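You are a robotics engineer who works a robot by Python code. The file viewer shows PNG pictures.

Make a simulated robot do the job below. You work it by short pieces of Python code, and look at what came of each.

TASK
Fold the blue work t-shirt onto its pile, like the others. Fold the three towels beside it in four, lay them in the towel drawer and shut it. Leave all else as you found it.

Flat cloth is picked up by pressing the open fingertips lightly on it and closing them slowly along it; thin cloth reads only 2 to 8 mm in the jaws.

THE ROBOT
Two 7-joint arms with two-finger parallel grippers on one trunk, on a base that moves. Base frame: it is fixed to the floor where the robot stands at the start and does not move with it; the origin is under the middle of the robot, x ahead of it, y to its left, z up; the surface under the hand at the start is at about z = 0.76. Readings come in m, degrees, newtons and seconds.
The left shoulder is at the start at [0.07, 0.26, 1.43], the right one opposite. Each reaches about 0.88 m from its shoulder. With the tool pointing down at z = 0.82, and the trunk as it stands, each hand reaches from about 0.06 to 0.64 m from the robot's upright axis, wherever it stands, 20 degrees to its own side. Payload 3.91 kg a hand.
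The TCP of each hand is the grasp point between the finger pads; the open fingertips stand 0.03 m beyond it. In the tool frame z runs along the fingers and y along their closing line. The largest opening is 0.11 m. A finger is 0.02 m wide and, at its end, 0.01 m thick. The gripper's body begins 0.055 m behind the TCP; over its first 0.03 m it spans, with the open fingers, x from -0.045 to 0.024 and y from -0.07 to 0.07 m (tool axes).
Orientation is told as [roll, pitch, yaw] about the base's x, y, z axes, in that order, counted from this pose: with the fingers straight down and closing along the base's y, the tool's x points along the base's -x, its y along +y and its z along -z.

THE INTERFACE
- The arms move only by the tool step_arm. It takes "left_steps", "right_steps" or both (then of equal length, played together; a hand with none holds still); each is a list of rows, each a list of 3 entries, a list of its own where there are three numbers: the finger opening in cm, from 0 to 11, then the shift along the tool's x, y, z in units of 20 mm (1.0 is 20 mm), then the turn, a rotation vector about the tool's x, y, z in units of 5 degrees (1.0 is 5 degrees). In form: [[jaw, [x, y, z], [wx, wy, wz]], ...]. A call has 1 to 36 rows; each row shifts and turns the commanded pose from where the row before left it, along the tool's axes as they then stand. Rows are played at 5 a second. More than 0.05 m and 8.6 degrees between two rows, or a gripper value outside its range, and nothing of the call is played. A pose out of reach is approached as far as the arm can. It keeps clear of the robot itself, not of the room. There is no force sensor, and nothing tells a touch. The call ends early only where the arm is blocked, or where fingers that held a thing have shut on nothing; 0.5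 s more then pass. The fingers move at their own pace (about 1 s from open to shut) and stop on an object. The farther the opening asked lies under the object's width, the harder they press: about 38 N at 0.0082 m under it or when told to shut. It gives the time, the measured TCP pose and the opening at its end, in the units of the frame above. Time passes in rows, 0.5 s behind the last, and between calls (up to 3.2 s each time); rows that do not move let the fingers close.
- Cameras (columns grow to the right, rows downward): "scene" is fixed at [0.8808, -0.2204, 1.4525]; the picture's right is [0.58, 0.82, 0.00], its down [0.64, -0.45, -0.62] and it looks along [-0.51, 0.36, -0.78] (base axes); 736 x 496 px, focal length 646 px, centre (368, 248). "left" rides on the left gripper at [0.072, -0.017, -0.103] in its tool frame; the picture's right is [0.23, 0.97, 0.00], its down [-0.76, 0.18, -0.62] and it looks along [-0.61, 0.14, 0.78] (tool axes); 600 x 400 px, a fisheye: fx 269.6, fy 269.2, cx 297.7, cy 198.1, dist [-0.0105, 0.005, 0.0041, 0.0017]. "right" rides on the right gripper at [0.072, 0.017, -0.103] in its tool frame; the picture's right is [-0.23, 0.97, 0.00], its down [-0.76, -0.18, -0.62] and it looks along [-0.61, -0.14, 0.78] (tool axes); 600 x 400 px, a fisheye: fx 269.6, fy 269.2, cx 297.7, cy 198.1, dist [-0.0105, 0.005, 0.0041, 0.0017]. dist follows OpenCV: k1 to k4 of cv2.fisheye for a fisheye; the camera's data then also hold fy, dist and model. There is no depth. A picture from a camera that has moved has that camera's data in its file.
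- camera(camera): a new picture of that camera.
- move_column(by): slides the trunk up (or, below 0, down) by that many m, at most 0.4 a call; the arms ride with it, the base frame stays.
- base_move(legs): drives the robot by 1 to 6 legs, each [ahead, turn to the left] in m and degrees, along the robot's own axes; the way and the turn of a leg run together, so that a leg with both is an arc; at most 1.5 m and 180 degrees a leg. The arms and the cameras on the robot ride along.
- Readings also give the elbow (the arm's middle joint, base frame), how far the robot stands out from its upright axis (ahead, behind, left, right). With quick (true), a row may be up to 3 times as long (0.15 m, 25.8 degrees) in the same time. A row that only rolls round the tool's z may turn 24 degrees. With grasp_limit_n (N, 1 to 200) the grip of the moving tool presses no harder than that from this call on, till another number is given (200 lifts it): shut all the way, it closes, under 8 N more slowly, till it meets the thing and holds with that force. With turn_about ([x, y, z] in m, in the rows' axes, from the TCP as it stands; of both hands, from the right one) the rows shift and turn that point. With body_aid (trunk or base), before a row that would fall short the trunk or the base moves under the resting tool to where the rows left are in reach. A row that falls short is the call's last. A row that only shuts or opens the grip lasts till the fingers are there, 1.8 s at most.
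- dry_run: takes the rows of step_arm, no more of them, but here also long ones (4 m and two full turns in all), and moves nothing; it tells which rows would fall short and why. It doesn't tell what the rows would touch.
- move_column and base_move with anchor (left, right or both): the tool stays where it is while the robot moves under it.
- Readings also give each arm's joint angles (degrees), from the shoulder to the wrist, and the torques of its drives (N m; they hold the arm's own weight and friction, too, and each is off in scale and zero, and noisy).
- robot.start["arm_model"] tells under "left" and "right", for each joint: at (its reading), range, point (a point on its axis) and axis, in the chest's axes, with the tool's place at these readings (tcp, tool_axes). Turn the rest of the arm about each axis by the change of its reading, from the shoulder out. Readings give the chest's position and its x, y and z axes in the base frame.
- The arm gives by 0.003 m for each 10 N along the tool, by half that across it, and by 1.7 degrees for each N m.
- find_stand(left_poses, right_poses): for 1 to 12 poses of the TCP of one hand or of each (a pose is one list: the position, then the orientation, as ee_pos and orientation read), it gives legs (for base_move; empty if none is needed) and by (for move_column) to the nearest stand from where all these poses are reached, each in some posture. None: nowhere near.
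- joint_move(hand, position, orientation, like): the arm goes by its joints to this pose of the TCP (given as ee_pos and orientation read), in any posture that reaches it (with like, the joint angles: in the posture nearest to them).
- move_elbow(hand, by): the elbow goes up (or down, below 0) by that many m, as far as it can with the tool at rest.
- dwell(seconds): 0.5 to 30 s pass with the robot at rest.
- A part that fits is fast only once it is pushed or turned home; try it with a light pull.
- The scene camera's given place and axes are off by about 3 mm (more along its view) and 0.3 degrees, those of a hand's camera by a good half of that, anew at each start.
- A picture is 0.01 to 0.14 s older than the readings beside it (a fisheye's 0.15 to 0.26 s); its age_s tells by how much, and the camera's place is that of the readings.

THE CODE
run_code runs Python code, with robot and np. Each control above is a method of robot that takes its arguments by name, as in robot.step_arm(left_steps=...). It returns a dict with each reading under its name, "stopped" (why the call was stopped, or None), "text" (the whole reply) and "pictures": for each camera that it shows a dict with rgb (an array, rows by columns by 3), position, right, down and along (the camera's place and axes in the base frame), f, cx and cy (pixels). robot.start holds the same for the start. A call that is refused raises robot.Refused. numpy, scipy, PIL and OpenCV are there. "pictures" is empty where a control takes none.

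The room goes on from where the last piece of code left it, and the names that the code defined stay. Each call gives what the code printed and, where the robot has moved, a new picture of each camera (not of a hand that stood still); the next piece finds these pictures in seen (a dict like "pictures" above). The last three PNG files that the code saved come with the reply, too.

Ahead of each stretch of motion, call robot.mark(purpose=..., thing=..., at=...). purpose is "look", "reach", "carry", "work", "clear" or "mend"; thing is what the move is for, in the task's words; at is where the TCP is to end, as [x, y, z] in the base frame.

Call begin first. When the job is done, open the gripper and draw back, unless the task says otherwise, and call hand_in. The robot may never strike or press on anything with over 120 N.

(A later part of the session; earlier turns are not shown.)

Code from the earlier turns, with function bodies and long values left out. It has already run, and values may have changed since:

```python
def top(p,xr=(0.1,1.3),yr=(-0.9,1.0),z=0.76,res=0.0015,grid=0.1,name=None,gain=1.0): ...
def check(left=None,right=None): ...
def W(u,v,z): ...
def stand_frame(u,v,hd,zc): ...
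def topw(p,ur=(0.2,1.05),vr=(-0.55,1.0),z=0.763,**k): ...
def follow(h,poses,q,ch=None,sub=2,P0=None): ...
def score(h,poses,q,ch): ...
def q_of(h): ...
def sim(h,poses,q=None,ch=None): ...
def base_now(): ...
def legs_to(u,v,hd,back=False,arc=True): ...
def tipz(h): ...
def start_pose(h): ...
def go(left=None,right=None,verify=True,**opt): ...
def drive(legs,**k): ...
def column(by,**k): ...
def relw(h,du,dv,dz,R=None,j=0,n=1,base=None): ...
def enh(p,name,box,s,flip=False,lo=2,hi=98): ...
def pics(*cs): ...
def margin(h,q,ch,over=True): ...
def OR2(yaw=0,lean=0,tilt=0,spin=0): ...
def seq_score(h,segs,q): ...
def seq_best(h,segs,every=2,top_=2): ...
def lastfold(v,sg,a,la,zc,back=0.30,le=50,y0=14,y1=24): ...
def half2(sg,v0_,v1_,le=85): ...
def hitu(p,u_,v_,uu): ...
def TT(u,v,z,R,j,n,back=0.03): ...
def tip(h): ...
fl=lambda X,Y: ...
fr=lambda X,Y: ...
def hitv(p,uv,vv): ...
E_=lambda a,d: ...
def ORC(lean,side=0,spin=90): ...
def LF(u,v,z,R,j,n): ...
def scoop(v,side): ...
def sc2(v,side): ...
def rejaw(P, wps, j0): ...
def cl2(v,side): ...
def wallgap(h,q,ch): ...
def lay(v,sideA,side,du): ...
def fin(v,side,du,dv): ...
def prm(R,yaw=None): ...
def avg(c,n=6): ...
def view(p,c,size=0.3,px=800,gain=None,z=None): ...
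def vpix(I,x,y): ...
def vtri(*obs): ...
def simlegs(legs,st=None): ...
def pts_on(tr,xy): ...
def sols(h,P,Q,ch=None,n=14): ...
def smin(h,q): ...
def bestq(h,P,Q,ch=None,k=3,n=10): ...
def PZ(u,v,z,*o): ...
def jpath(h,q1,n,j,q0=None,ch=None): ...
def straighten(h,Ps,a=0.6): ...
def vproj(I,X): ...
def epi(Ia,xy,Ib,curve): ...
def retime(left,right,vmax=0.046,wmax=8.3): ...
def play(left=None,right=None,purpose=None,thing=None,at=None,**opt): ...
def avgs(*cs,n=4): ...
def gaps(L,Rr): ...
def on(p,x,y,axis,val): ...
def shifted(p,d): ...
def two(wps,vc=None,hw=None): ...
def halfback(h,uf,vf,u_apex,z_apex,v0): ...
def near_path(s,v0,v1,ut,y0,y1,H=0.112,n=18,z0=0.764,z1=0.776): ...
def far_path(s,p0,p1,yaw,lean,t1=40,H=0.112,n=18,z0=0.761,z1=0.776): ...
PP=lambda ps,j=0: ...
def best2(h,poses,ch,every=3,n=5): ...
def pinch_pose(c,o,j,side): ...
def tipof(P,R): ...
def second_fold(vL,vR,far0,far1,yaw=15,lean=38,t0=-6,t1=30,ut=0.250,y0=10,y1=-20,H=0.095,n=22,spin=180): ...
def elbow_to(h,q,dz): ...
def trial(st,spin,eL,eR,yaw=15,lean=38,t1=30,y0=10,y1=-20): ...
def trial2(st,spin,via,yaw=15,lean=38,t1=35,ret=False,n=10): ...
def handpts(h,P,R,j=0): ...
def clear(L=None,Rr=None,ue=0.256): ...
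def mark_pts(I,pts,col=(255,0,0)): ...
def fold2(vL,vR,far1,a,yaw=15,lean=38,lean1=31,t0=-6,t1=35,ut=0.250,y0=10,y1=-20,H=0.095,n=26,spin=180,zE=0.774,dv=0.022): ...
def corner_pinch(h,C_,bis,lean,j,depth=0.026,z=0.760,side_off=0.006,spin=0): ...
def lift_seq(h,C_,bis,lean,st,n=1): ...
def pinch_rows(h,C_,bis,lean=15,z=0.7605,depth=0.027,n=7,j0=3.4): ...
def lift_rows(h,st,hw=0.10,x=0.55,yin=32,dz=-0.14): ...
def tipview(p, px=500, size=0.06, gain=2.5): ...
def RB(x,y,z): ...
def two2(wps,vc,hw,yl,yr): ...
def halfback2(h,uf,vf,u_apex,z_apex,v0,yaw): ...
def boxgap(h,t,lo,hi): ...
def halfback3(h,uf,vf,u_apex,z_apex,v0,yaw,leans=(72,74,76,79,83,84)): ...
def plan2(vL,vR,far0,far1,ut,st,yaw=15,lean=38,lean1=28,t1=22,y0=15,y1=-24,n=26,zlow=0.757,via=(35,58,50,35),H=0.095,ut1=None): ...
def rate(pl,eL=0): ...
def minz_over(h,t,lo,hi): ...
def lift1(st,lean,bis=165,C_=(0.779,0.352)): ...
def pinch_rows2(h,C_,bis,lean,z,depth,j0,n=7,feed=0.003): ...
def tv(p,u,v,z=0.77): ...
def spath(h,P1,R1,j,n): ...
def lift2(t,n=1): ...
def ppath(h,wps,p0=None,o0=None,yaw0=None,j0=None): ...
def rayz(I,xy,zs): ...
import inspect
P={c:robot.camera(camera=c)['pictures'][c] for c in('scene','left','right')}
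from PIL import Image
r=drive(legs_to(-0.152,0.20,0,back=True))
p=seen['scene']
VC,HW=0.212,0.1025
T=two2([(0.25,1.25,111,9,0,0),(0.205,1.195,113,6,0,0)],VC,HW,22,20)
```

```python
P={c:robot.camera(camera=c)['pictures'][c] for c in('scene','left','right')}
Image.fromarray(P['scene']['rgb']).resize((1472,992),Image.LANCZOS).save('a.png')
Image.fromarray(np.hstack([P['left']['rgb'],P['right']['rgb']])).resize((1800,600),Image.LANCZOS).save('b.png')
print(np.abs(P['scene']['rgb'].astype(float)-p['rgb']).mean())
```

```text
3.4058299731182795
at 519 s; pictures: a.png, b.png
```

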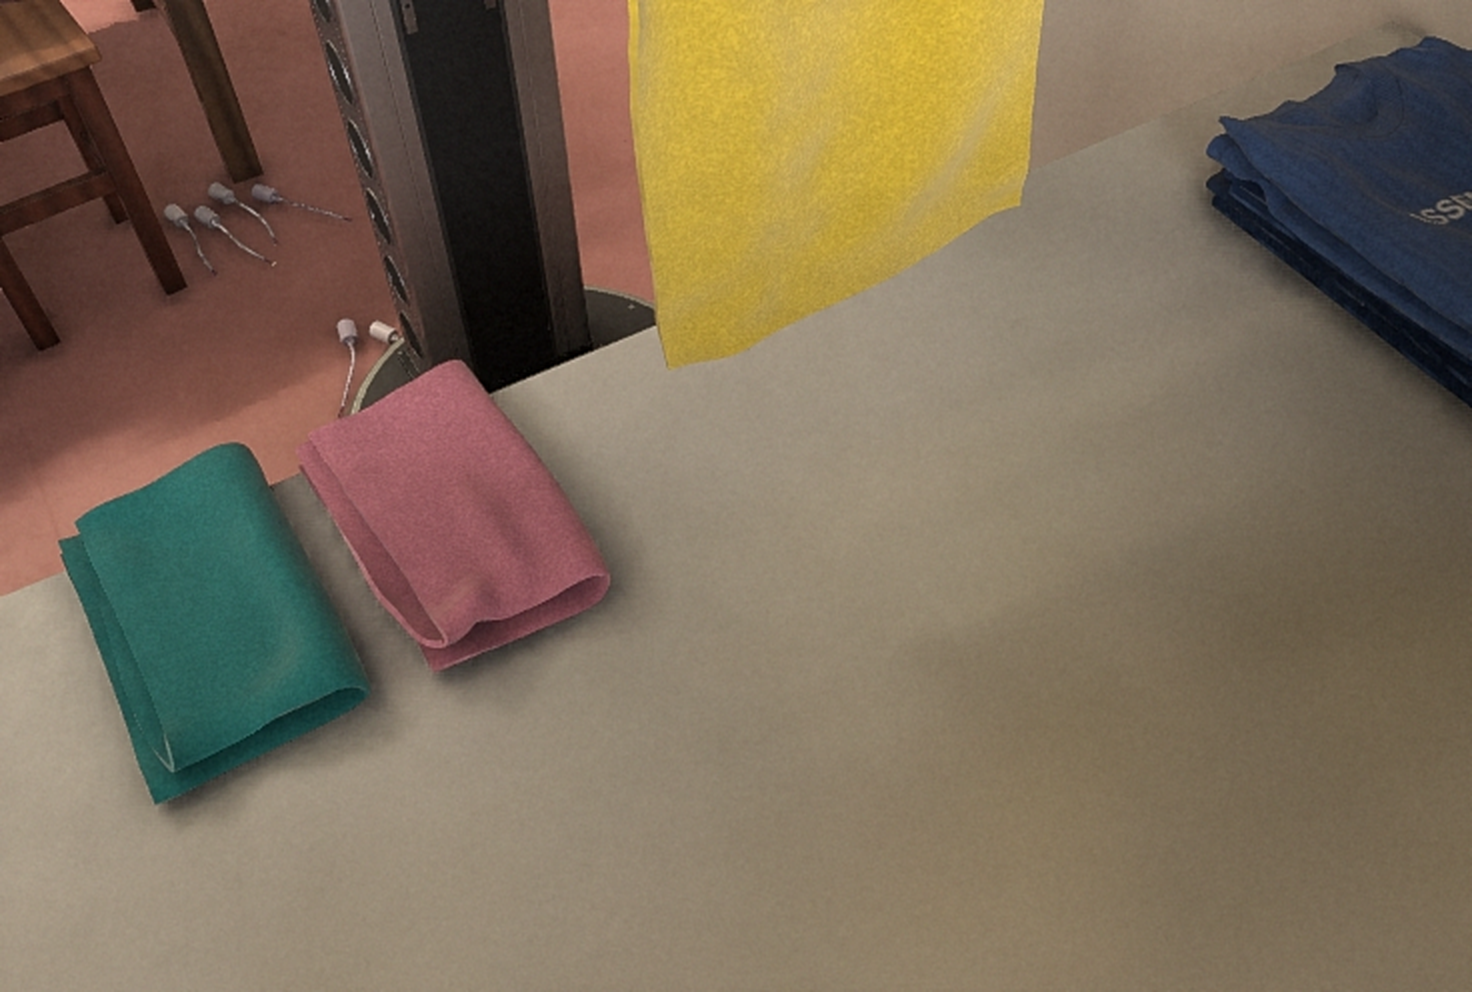

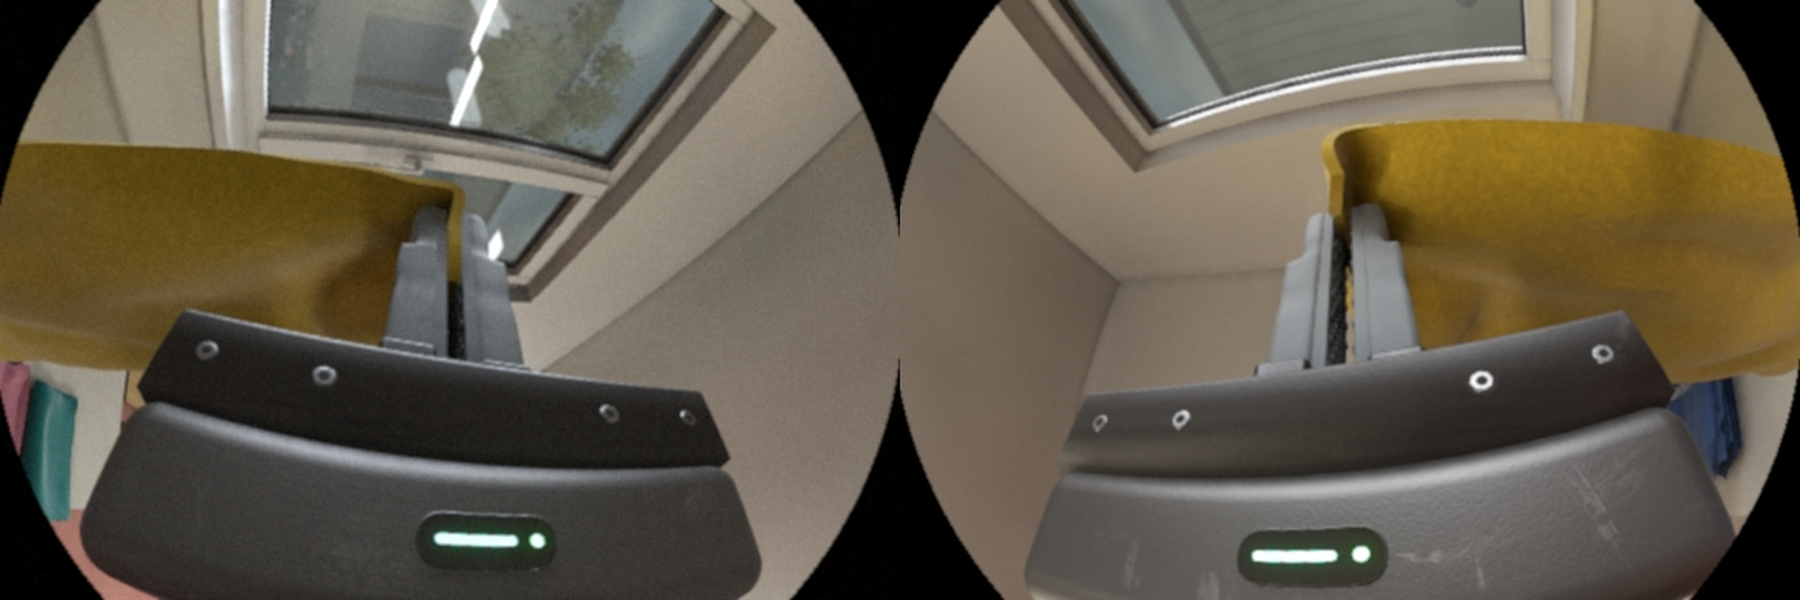

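```python
p=P['scene']
for u in(0.39,0.41,0.42,0.43,0.45):
    print(u,on(p,334.5,183.5,0,u).round(3),on(p,510,102.5,0,u).round(3))
VC,HW=0.205,0.1025
T=two2([(0.25,1.245,111,10,0,0),(0.205,1.195,113,6,0,0)],VC,HW,22,20)
qs=[sim(h,t) for h,t in zip(('left','right'),T)]
check(*T)
```

```text
0.39 [0.39 0.1  0.87] [0.39  0.376 0.881]
0.41 [0.41  0.089 0.893] [0.41  0.355 0.904]
0.42 [0.42  0.084 0.904] [0.42  0.344 0.915]
0.43 [0.43  0.079 0.916] [0.43  0.334 0.927]
0.45 [0.45  0.069 0.939] [0.45  0.313 0.949]
left margin 2.7 j4 at 7 / 16 end [ -8.3  32.6 -70.2 133.5  49.4  14.6 -96.5] elbow [-0.073  0.645  1.087] min elbow z 1.079
right margin 3.8 j4 at 7 / 16 end [-25.2  19.6 -44.4 132.7  24.1  14.6 -99.7] elbow [-0.226 -0.152  1.081] min elbow z 1.048
{'left_steps': (16, np.float64(0.0201), np.float64(1.1)), 'right_steps': (16, np.float64(0.0202), np.float64(1.1))}
every row is in reach
at 521 s; pictures: scene
```

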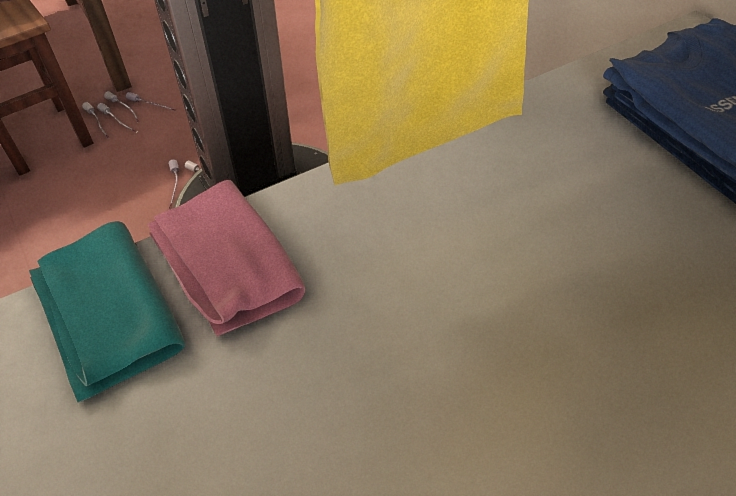

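```python
VC,HW=0.197,0.1025
T=two2([(0.25,1.243,111,10,0,0.008),(0.205,1.195,113,6,0,0.009)],VC,HW,22,20)
qs=[sim(h,t) for h,t in zip(('left','right'),T)]
if check(*T):
    r=play(*T,purpose='work',thing='yellow towel')
    print(r['stopped'],r['left_gripper_width'],r['right_gripper_width'])
    if not r['stopped']:
        r=column(-0.085)
for h in('left','right'):print(h,tip(h),q_of(h))
```

```text
left margin 3.4 j4 at 7 / 16 end [ -7.8  31.3 -71.1 133.1  49.6  14.2 -97.4] elbow [-0.071  0.638  1.083] min elbow z 1.075
right margin 2.7 j4 at 7 / 16 end [-25.6  20.4 -43.4 134.8  23.8  13.1 -99.4] elbow [-0.228 -0.157  1.084] min elbow z 1.049
{'left_steps': (16, np.float64(0.0202), np.float64(1.1)), 'right_steps': (16, np.float64(0.0201), np.float64(1.1))}
every row is in reach
left err mm [ 0.8 -0.8 -0.5]
right err mm [1.  0.2 0.1]
left [0.2024, 0.2951, 1.1828] [112.7, -0.3, -116.0] w 0.003 q [-8.2, 31.0, -70.9, 133.2, 49.5, 14.1, -97.6] elb [-0.072, 0.636, 1.083]
right [0.1858, 0.0719, 1.1924] [-112.8, -0.3, 105.8] w 0.0049 q [-25.7, 20.4, -43.5, 135.0, 23.9, 13.0, -99.3] elb [-0.227, -0.157, 1.084]
t 524.7 stopped None base [-0.132, 0.21, -4.0] chest [-0.1343, 0.2094, 1.4201]
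None 0.003 0.0049
chest z 1.3349 stopped None
left [0.2063 0.2993 1.1103] [ -8.   31.1 -70.9 133.4  49.5  13.9 -97.7]
right [0.2058 0.0949 1.1192] [-25.7  20.4 -43.3 134.8  23.6  13.3 -99.5]
at 526 s; pictures: scene, right, left
```

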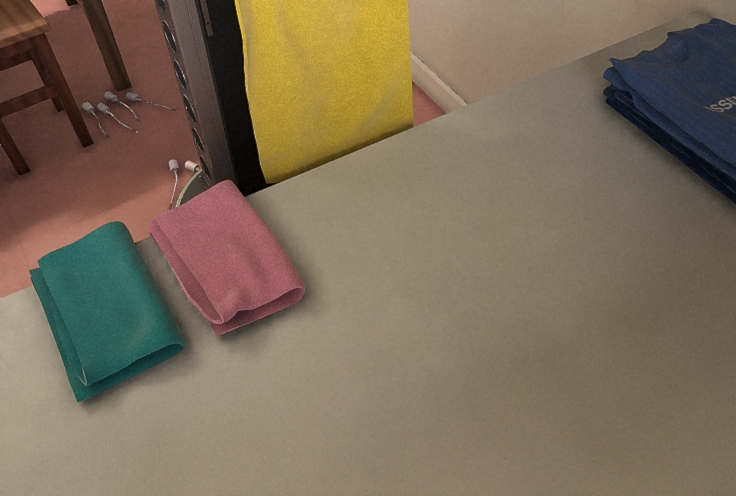

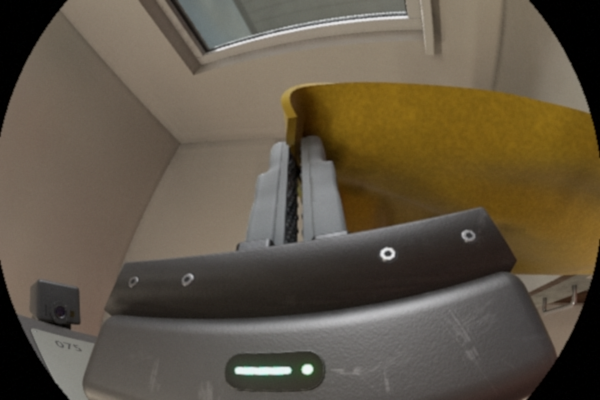

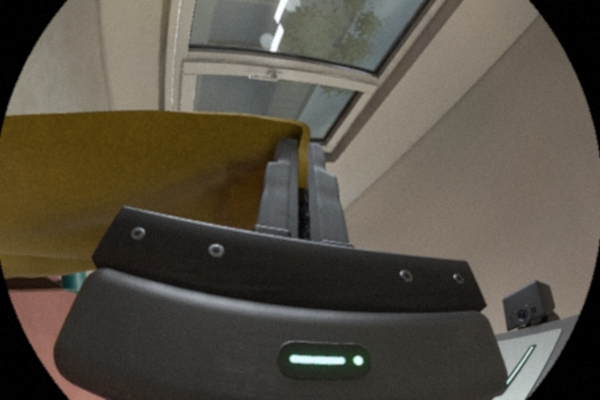

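```python
T=two2([(0.27,1.092,104,5,0.002,0.009),(0.41,1.0,90,8,0.005,0.007),(0.50,0.938,79,6,0.007,0.005),(0.55,0.902,72,7,0.008,0.004)],VC,HW,22,20)
qs=[sim(h,t) for h,t in zip(('left','right'),T)]
if check(*T):
    r=play(*T,purpose='work',thing='yellow towel')
    print(r['stopped'],r['left_gripper_width'],r['right_gripper_width'])
p=robot.camera(camera='scene')['pictures']['scene']
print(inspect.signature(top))
im=topw(p,ur=(0.15,0.7),vr=(-0.15,0.5))
print(type(im))
```

```text
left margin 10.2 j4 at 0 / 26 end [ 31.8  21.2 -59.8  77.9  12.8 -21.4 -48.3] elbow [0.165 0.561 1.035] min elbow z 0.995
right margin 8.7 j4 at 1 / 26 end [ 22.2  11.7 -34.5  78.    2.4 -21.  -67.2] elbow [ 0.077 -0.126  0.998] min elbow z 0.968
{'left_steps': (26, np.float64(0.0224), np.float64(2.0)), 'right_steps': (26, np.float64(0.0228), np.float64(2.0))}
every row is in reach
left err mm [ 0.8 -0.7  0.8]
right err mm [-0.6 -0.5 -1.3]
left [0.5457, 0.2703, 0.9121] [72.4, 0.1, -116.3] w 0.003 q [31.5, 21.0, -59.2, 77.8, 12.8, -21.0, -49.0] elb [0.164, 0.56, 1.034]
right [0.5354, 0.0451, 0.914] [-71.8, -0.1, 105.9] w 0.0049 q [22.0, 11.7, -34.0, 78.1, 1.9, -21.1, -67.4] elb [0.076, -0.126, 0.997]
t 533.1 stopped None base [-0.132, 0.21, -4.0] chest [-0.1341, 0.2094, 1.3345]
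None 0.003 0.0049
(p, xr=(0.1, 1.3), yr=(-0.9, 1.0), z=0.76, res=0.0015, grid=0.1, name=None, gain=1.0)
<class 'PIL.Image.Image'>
at 533 s; pictures: scene, right, left
```

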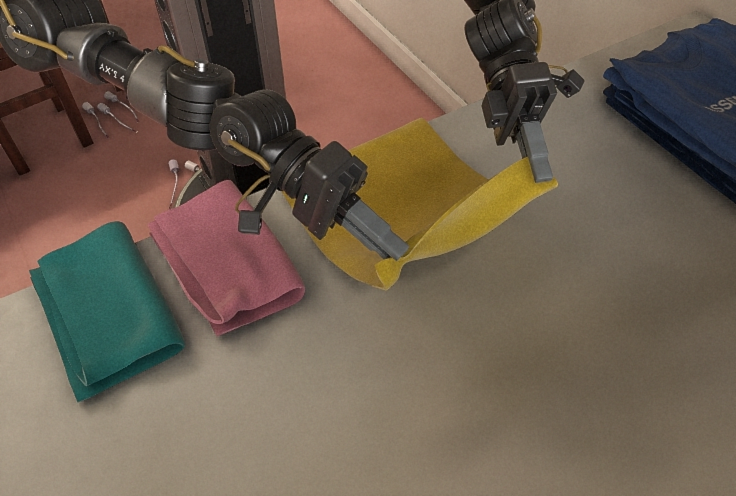

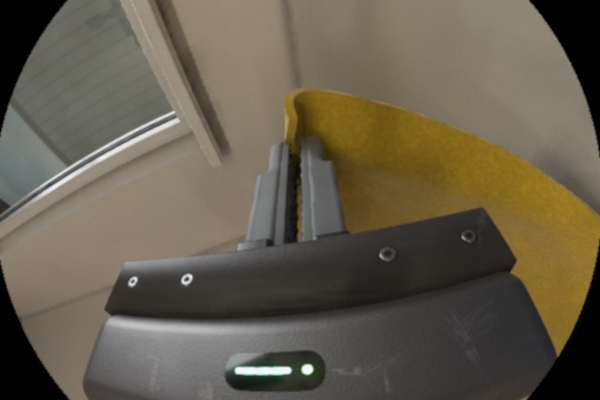

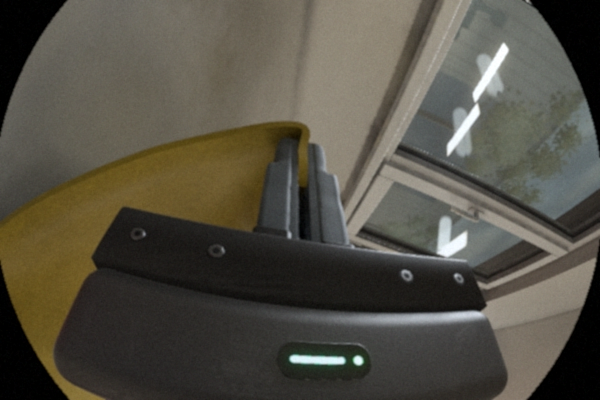

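```python
p=robot.camera(camera='scene')['pictures']['scene']
topw(p,ur=(0.15,0.7),vr=(-0.15,0.5),res=0.0006,grid=0.05).save('a.png')
Image.fromarray(p['rgb'][90:320,260:590]).resize((1320,920),Image.LANCZOS).save('b.png')
```

```text
at 534 s; pictures: a.png, b.png
```

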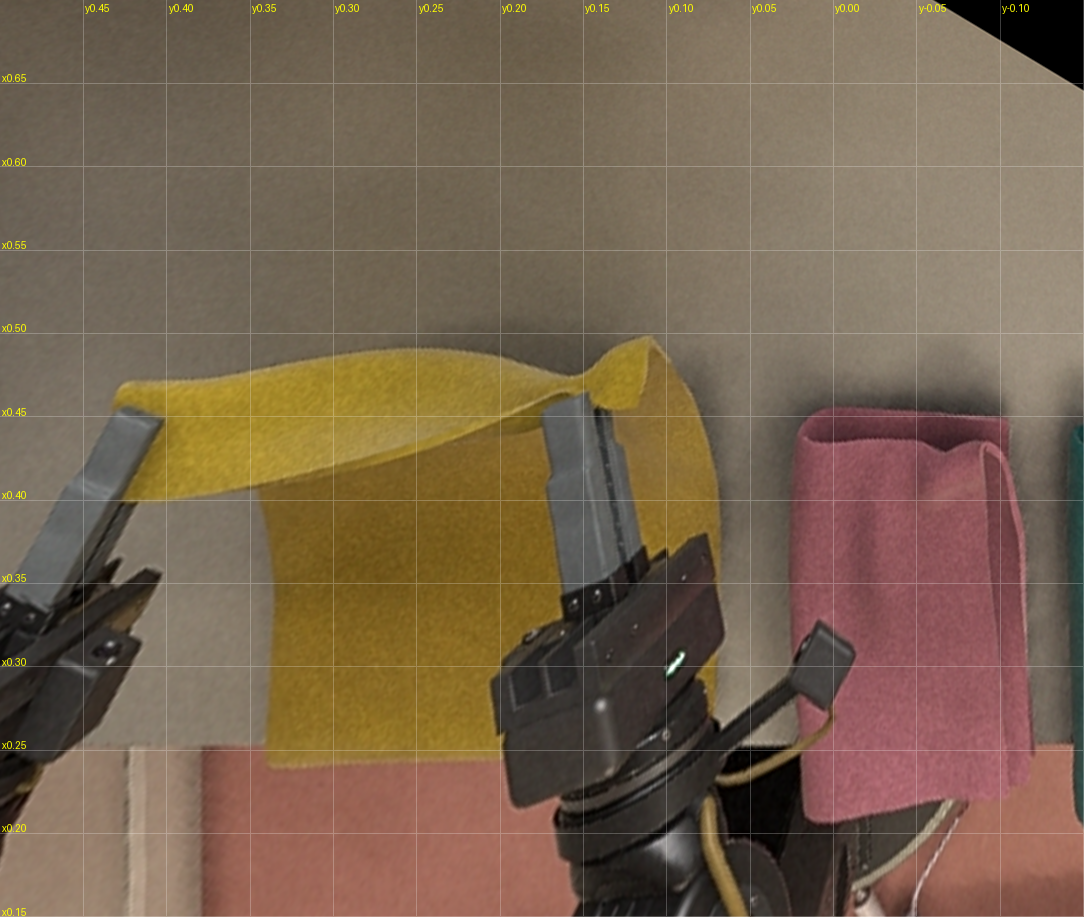

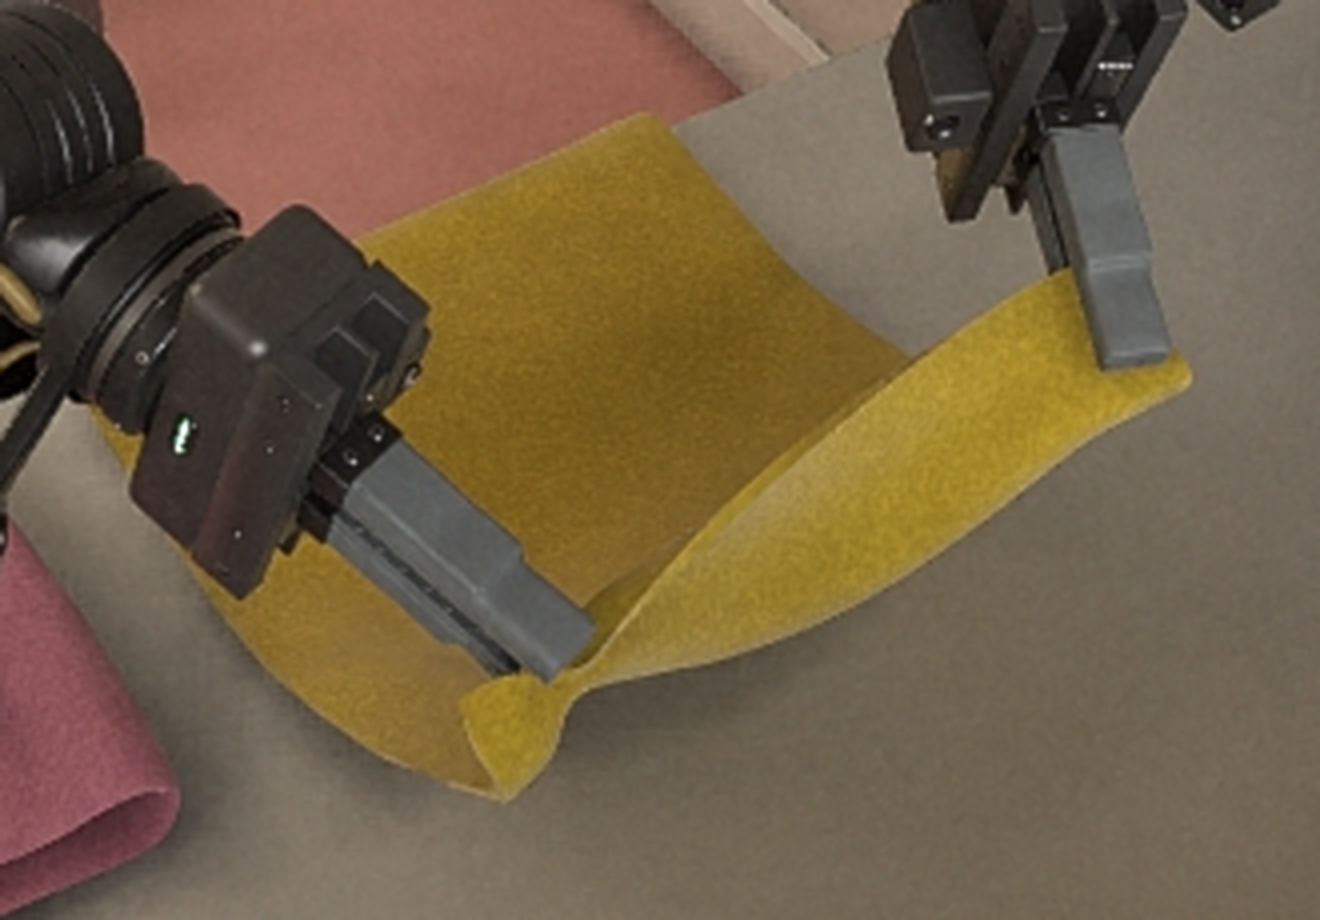

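```python
PINK=([0.235,-0.115,0.76],[0.467,0.025,0.80])
tl,tr=tip('left'),tip('right');print(tl,tr)
L=halfback3('left',0.268,0.324,0.452,0.945,tl[1],22)
R=halfback3('right',0.279,0.119,0.461,0.947,tr[1],20,leans=(72,73,74,76,79,80))
sim('left',L);sim('right',R)
print(gaps(L,R));print(boxgap('right',R,*PINK))
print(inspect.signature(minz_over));
for h,t in(('left',L),('right',R)):
    print(h,boxgap(h,t,[0.258,-0.5,0.60],[1.0,1.0,0.76]))
print(boxgap('left',L,[0.20,0.45,0.64],[0.26,0.70,0.69]))
check(L,R)
```

```text
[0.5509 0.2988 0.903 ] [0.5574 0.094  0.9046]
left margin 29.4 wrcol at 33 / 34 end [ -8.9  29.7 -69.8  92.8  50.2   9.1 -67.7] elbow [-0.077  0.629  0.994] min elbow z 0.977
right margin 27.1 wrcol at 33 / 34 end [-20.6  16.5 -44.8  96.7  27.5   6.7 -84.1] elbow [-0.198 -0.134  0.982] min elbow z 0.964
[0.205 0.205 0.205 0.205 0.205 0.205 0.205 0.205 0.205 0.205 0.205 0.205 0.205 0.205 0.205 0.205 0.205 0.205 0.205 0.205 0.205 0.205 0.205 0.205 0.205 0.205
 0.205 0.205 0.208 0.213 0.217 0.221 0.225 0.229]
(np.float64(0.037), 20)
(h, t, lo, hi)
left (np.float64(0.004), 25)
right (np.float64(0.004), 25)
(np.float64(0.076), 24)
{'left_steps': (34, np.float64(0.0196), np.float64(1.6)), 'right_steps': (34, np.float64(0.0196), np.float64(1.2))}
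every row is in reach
at 534 s; pictures: scene
```

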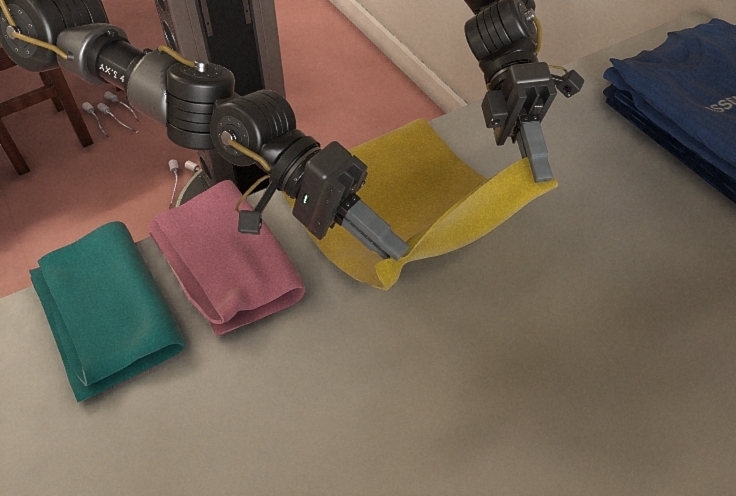

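```python
r=play(L[:22],R[:22],purpose='work',thing='yellow towel')
print(r['stopped'],r['left_gripper_width'],r['right_gripper_width'])
p=robot.camera(camera='scene')['pictures']['scene']
topw(p,ur=(0.15,0.55),vr=(-0.05,0.45),res=0.0005,grid=0.05).save('a.png')
Image.fromarray(p['rgb'][60:290,220:550]).resize((1320,920),Image.LANCZOS).save('b.png')
```

```text
left err mm [ 1.3  0.1 -0.7]
right err mm [-1.   0.  -0.1]
left [0.2706, 0.3164, 0.8] [83.0, 0.3, -116.5] w 0.003 q [-2.6, 25.8, -66.7, 85.5, 44.9, 8.5, -64.3] elb [-0.04, 0.603, 0.982]
right [0.2626, 0.0899, 0.8026] [-78.5, -0.1, 106.0] w 0.0049 q [-12.6, 13.5, -43.7, 89.7, 24.7, 5.1, -81.3] elb [-0.147, -0.118, 0.967]
t 538.8 stopped None base [-0.132, 0.21, -4.0] chest [-0.1343, 0.2093, 1.3353]
None 0.003 0.0049
at 539 s; pictures: scene, right, left, a.png, b.png
```

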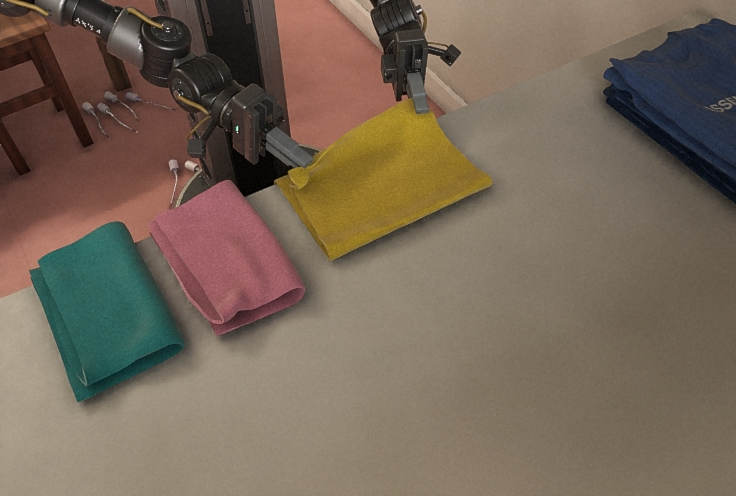

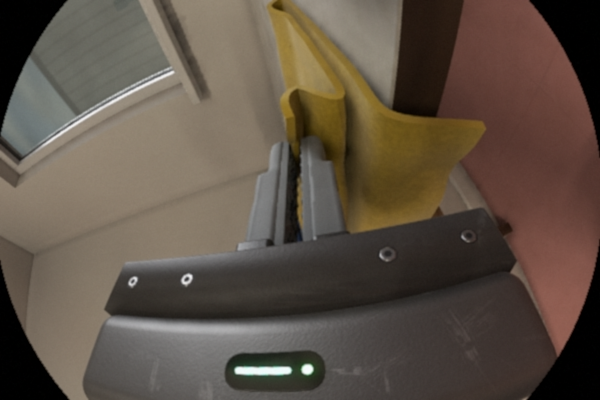

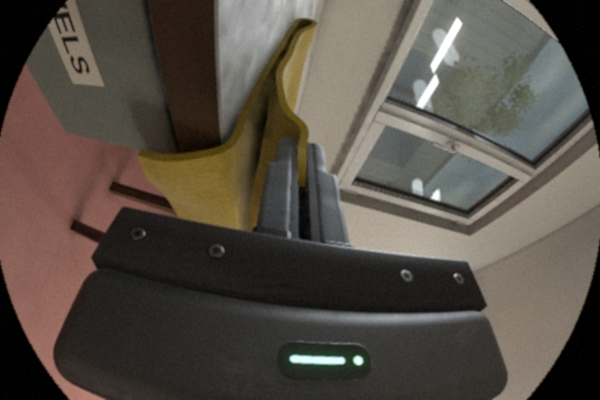

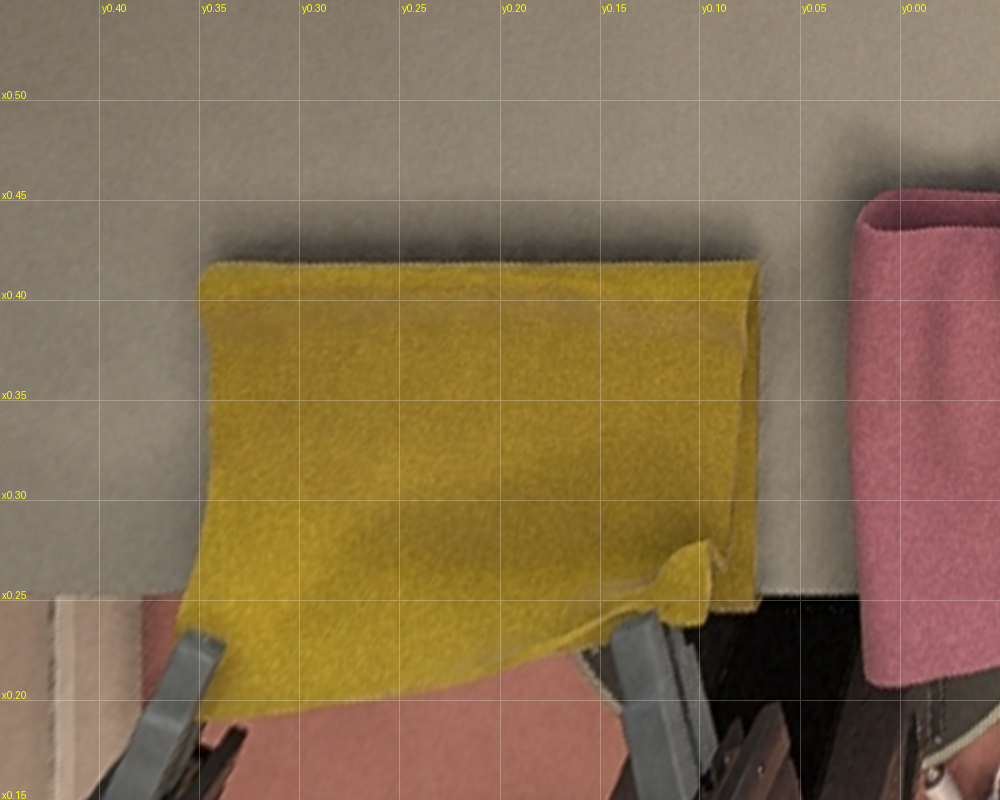

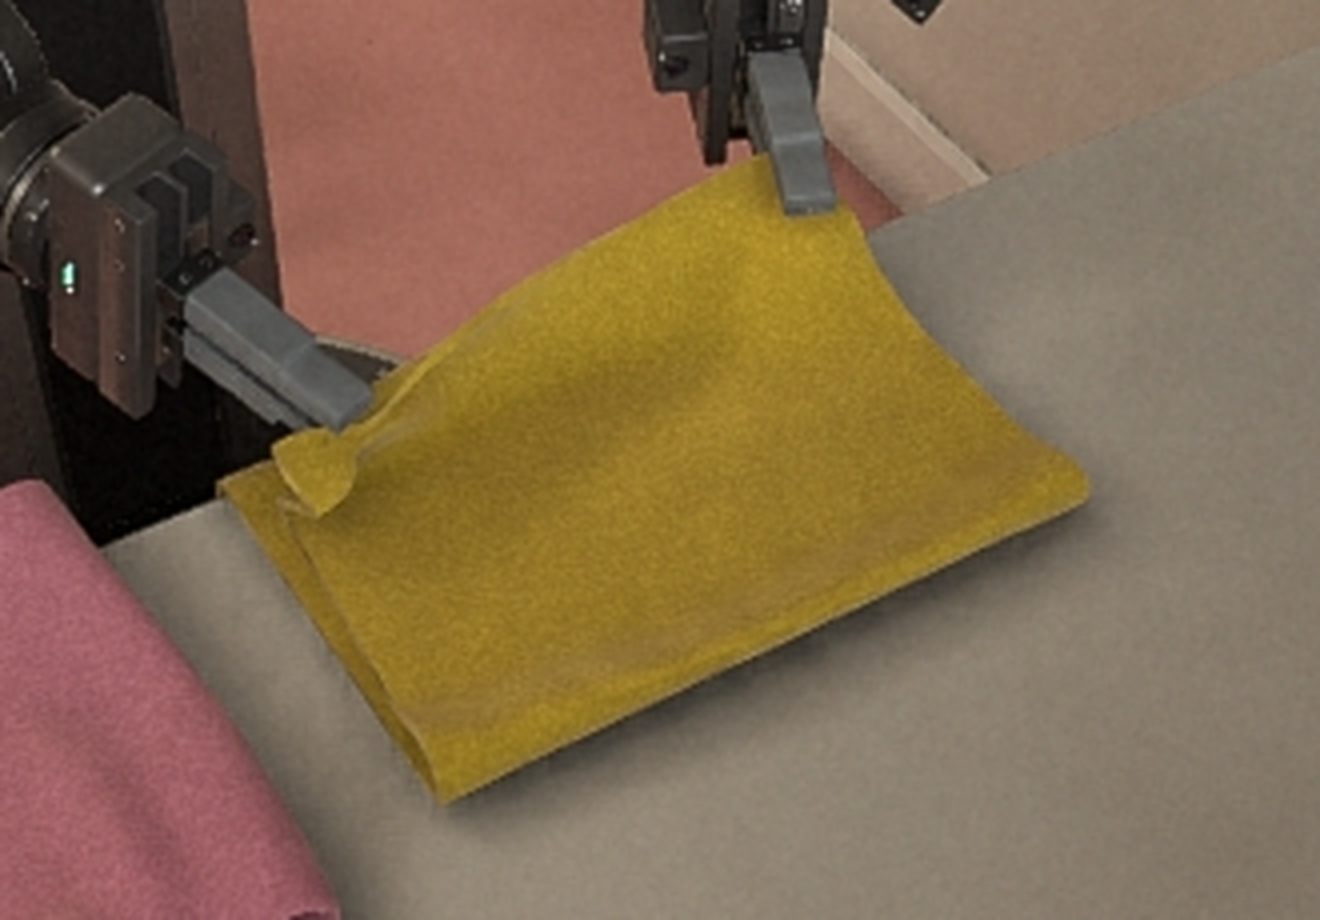

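```python
PL,PR=seen['left'],seen['right']
Image.fromarray(PL['rgb'][0:260,90:380]).resize((1160,1040),Image.LANCZOS).save('a.png')
Image.fromarray(PR['rgb'][0:260,230:520]).resize((1160,1040),Image.LANCZOS).save('b.png')
for nm,(x,y) in dict(corner=(139,152),mid=(180,158),edge=(222,147),e2=(240,125),e3=(262,70),fold=(305,20)).items():print('L',nm,on(PL,x,y,1,0.338).round(4))
for nm,(x,y) in dict(corner=(484,123),mid=(440,119),edge=(392,112),e2=(365,85),fold=(275,3),top1=(344,92),top2=(292,90)).items():print('R',nm,on(PR,x,y,1,0.072).round(4))
print(tip('left'),tip('right'))
```

```text
L corner [0.243 0.338 0.717]
L mid [0.245 0.338 0.741]
L edge [0.258 0.338 0.759]
L e2 [0.275 0.338 0.763]
L e3 [0.329 0.338 0.759]
L fold [0.433 0.338 0.77 ]
R corner [0.231 0.072 0.726]
R mid [0.239 0.072 0.744]
R edge [0.248 0.072 0.761]
R e2 [0.268 0.072 0.763]
R fold [0.414 0.072 0.772]
R top1 [0.266 0.072 0.773]
R top2 [0.277 0.072 0.792]
[0.2743 0.3241 0.7963] [0.2829 0.1191 0.7966]
at 539 s; pictures: a.png, b.png
```

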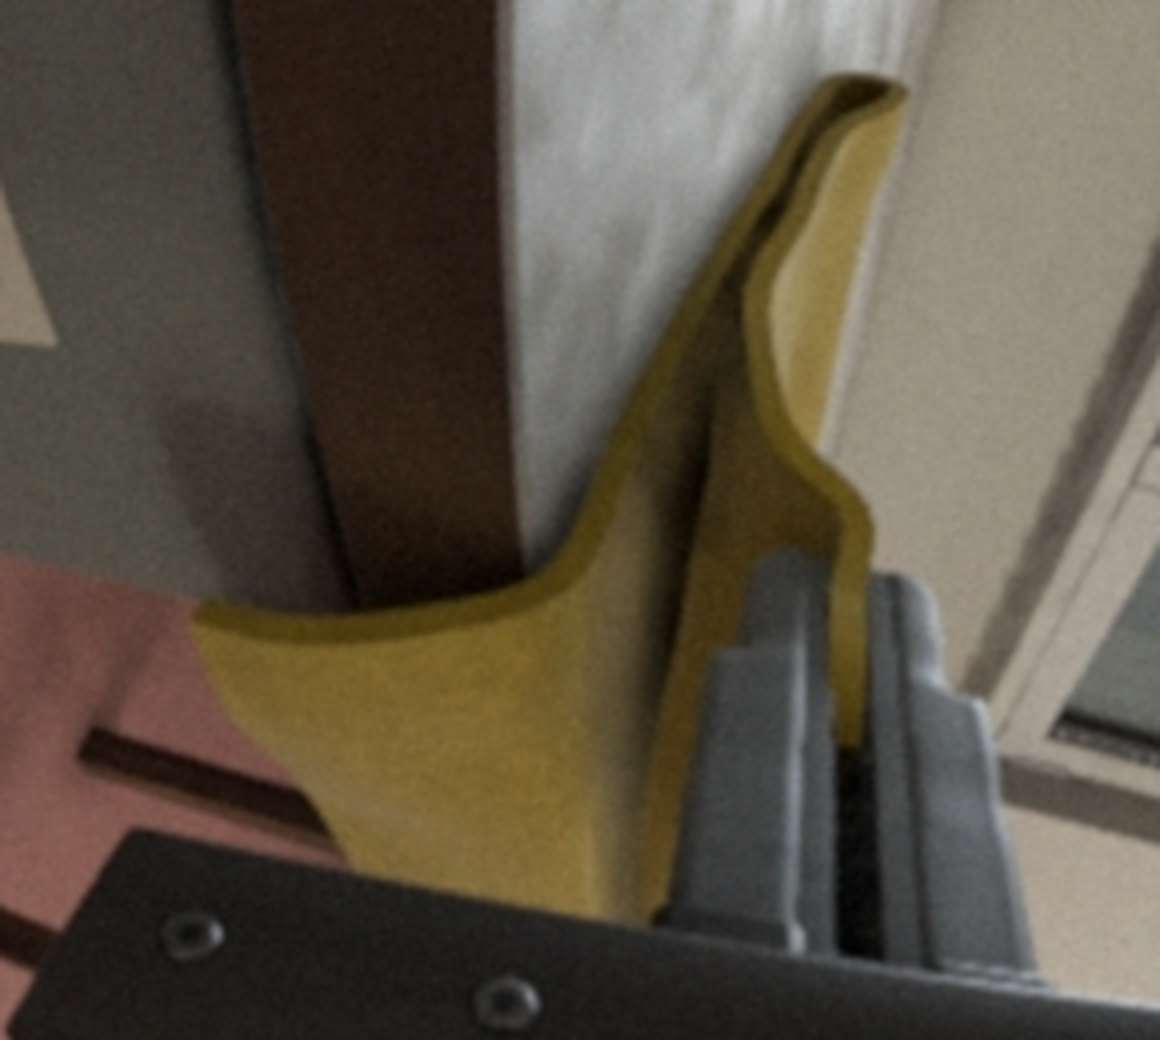

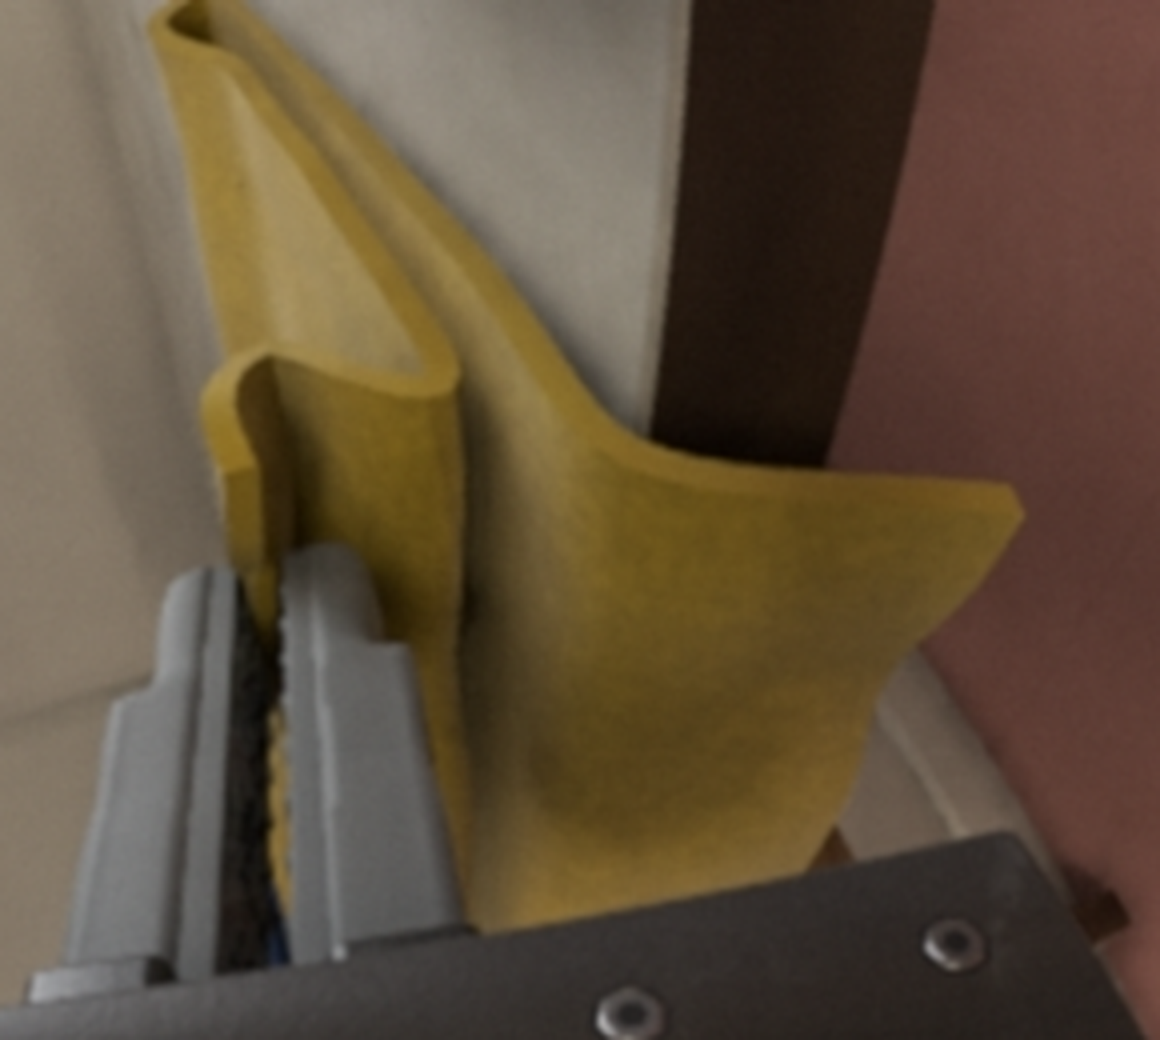

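```python
def redraw(h,uf,vf,u_far,u_apex,z_apex,v_far,yaw,leans,dz=0):
    s=1 if h=='left' else -1
    o=lambda lean:(-s*yaw,lean,0,-s*90)
    t0=tip(h);l=leans
    return ppath(h,[(t0[0]+0.05,t0[1],0.87,o(l[3]),0,4),(0.435,v_far,0.935+dz,o(l[1]),0,6),(0.53,v_far,0.915+dz,o(l[0]),0,5),(u_far,v_far,0.897+dz,o(l[0]-1),0,5),(u_far,v_far,0.897+dz,o(l[0]-1),0,1),
       (u_apex+0.06,vf,z_apex-0.012,o(l[0]),0,4),(u_apex-0.01,vf,z_apex,o(l[1]),0,4),(uf+0.085,vf,0.762+(z_apex-0.762)*0.74,o(l[2]),0,6),(uf+0.030,vf,0.838,o(l[3]),0,5),(uf+0.012,vf,0.800,o(l[4]),0,3)])
L=redraw('left',0.265,0.322,0.577,0.463,0.94,0.320,22,(72,74,76,79,83,84))
R=redraw('right',0.280,0.117,0.581,0.468,0.94,0.115,20,(72,73,74,76,79,80),0.003)
sim('left',L);sim('right',R);print(gaps(L,R).max(),boxgap('right',R,*PINK),len(L))
if check(L[:36],R[:36]):
    r=play(L,R,purpose='mend',thing='yellow towel')
    print(r['stopped'],r['left_gripper_width'],r['right_gripper_width'])
P={c:robot.camera(camera=c)['pictures'][c] for c in('scene','left','right')}
PL,PR=P['left'],P['right']
Image.fromarray(PL['rgb'][0:260,90:380]).resize((1160,1040),Image.LANCZOS).save('a.png')
Image.fromarray(PR['rgb'][0:260,230:520]).resize((1160,1040),Image.LANCZOS).save('b.png')
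topw(P['scene'],ur=(0.15,0.55),vr=(-0.05,0.45),res=0.0005,grid=0.05).save('c.png')
```

```text
left margin 36.1 j4 at 32 / 43 end [ -2.2  25.7 -66.9  86.2  45.1   7.5 -64.3] elbow [-0.038  0.602  0.982] min elbow z 0.982
right margin 23.9 j2 at 19 / 43 end [-11.5  13.6 -43.7  89.3  24.7   4.9 -80.8] elbow [-0.14  -0.119  0.966] min elbow z 0.964
0.206 (np.float64(0.031), 42) 43
{'left_steps': (36, np.float64(0.0241), np.float64(1.1)), 'right_steps': (36, np.float64(0.0236), np.float64(0.8))}
every row is in reach
left err mm [ 0.5 -0.1  1.4]
right err mm [-1.  -1.  -1.1]
left [0.5684, 0.29, 0.9122] [71.3, 0.5, -116.5] w 0.003 q [34.0, 21.9, -58.2, 74.0, 8.6, -18.8, -46.5] elb [0.177, 0.565, 1.045]
right [0.5541, 0.0641, 0.9122] [-71.0, -0.3, 105.7] w 0.0049 q [25.1, 8.6, -35.1, 72.7, 2.5, -20.8, -67.6] elb [0.097, -0.107, 1.004]
t 543.8 stopped None base [-0.132, 0.21, -4.0] chest [-0.1347, 0.2094, 1.3347]
left err mm [ 1.5  0.4 -0.2]
right err mm [-1.5 -0.1 -0.3]
left [0.2746, 0.3144, 0.8035] [82.9, 0.0, -116.4] w 0.003 q [-1.7, 26.0, -67.5, 86.1, 45.2, 7.3, -64.0] elb [-0.035, 0.603, 0.983]
right [0.2699, 0.0872, 0.8054] [-78.9, -0.1, 105.5] w 0.0049 q [-11.5, 13.8, -44.4, 89.4, 25.7, 4.8, -80.4] elb [-0.14, -0.12, 0.966]
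t 548.6 stopped None base [-0.132, 0.21, -4.0] chest [-0.1343, 0.2095, 1.3354]
None 0.003 0.0049
at 549 s; pictures: scene, right, left, a.png, b.png, c.png
```

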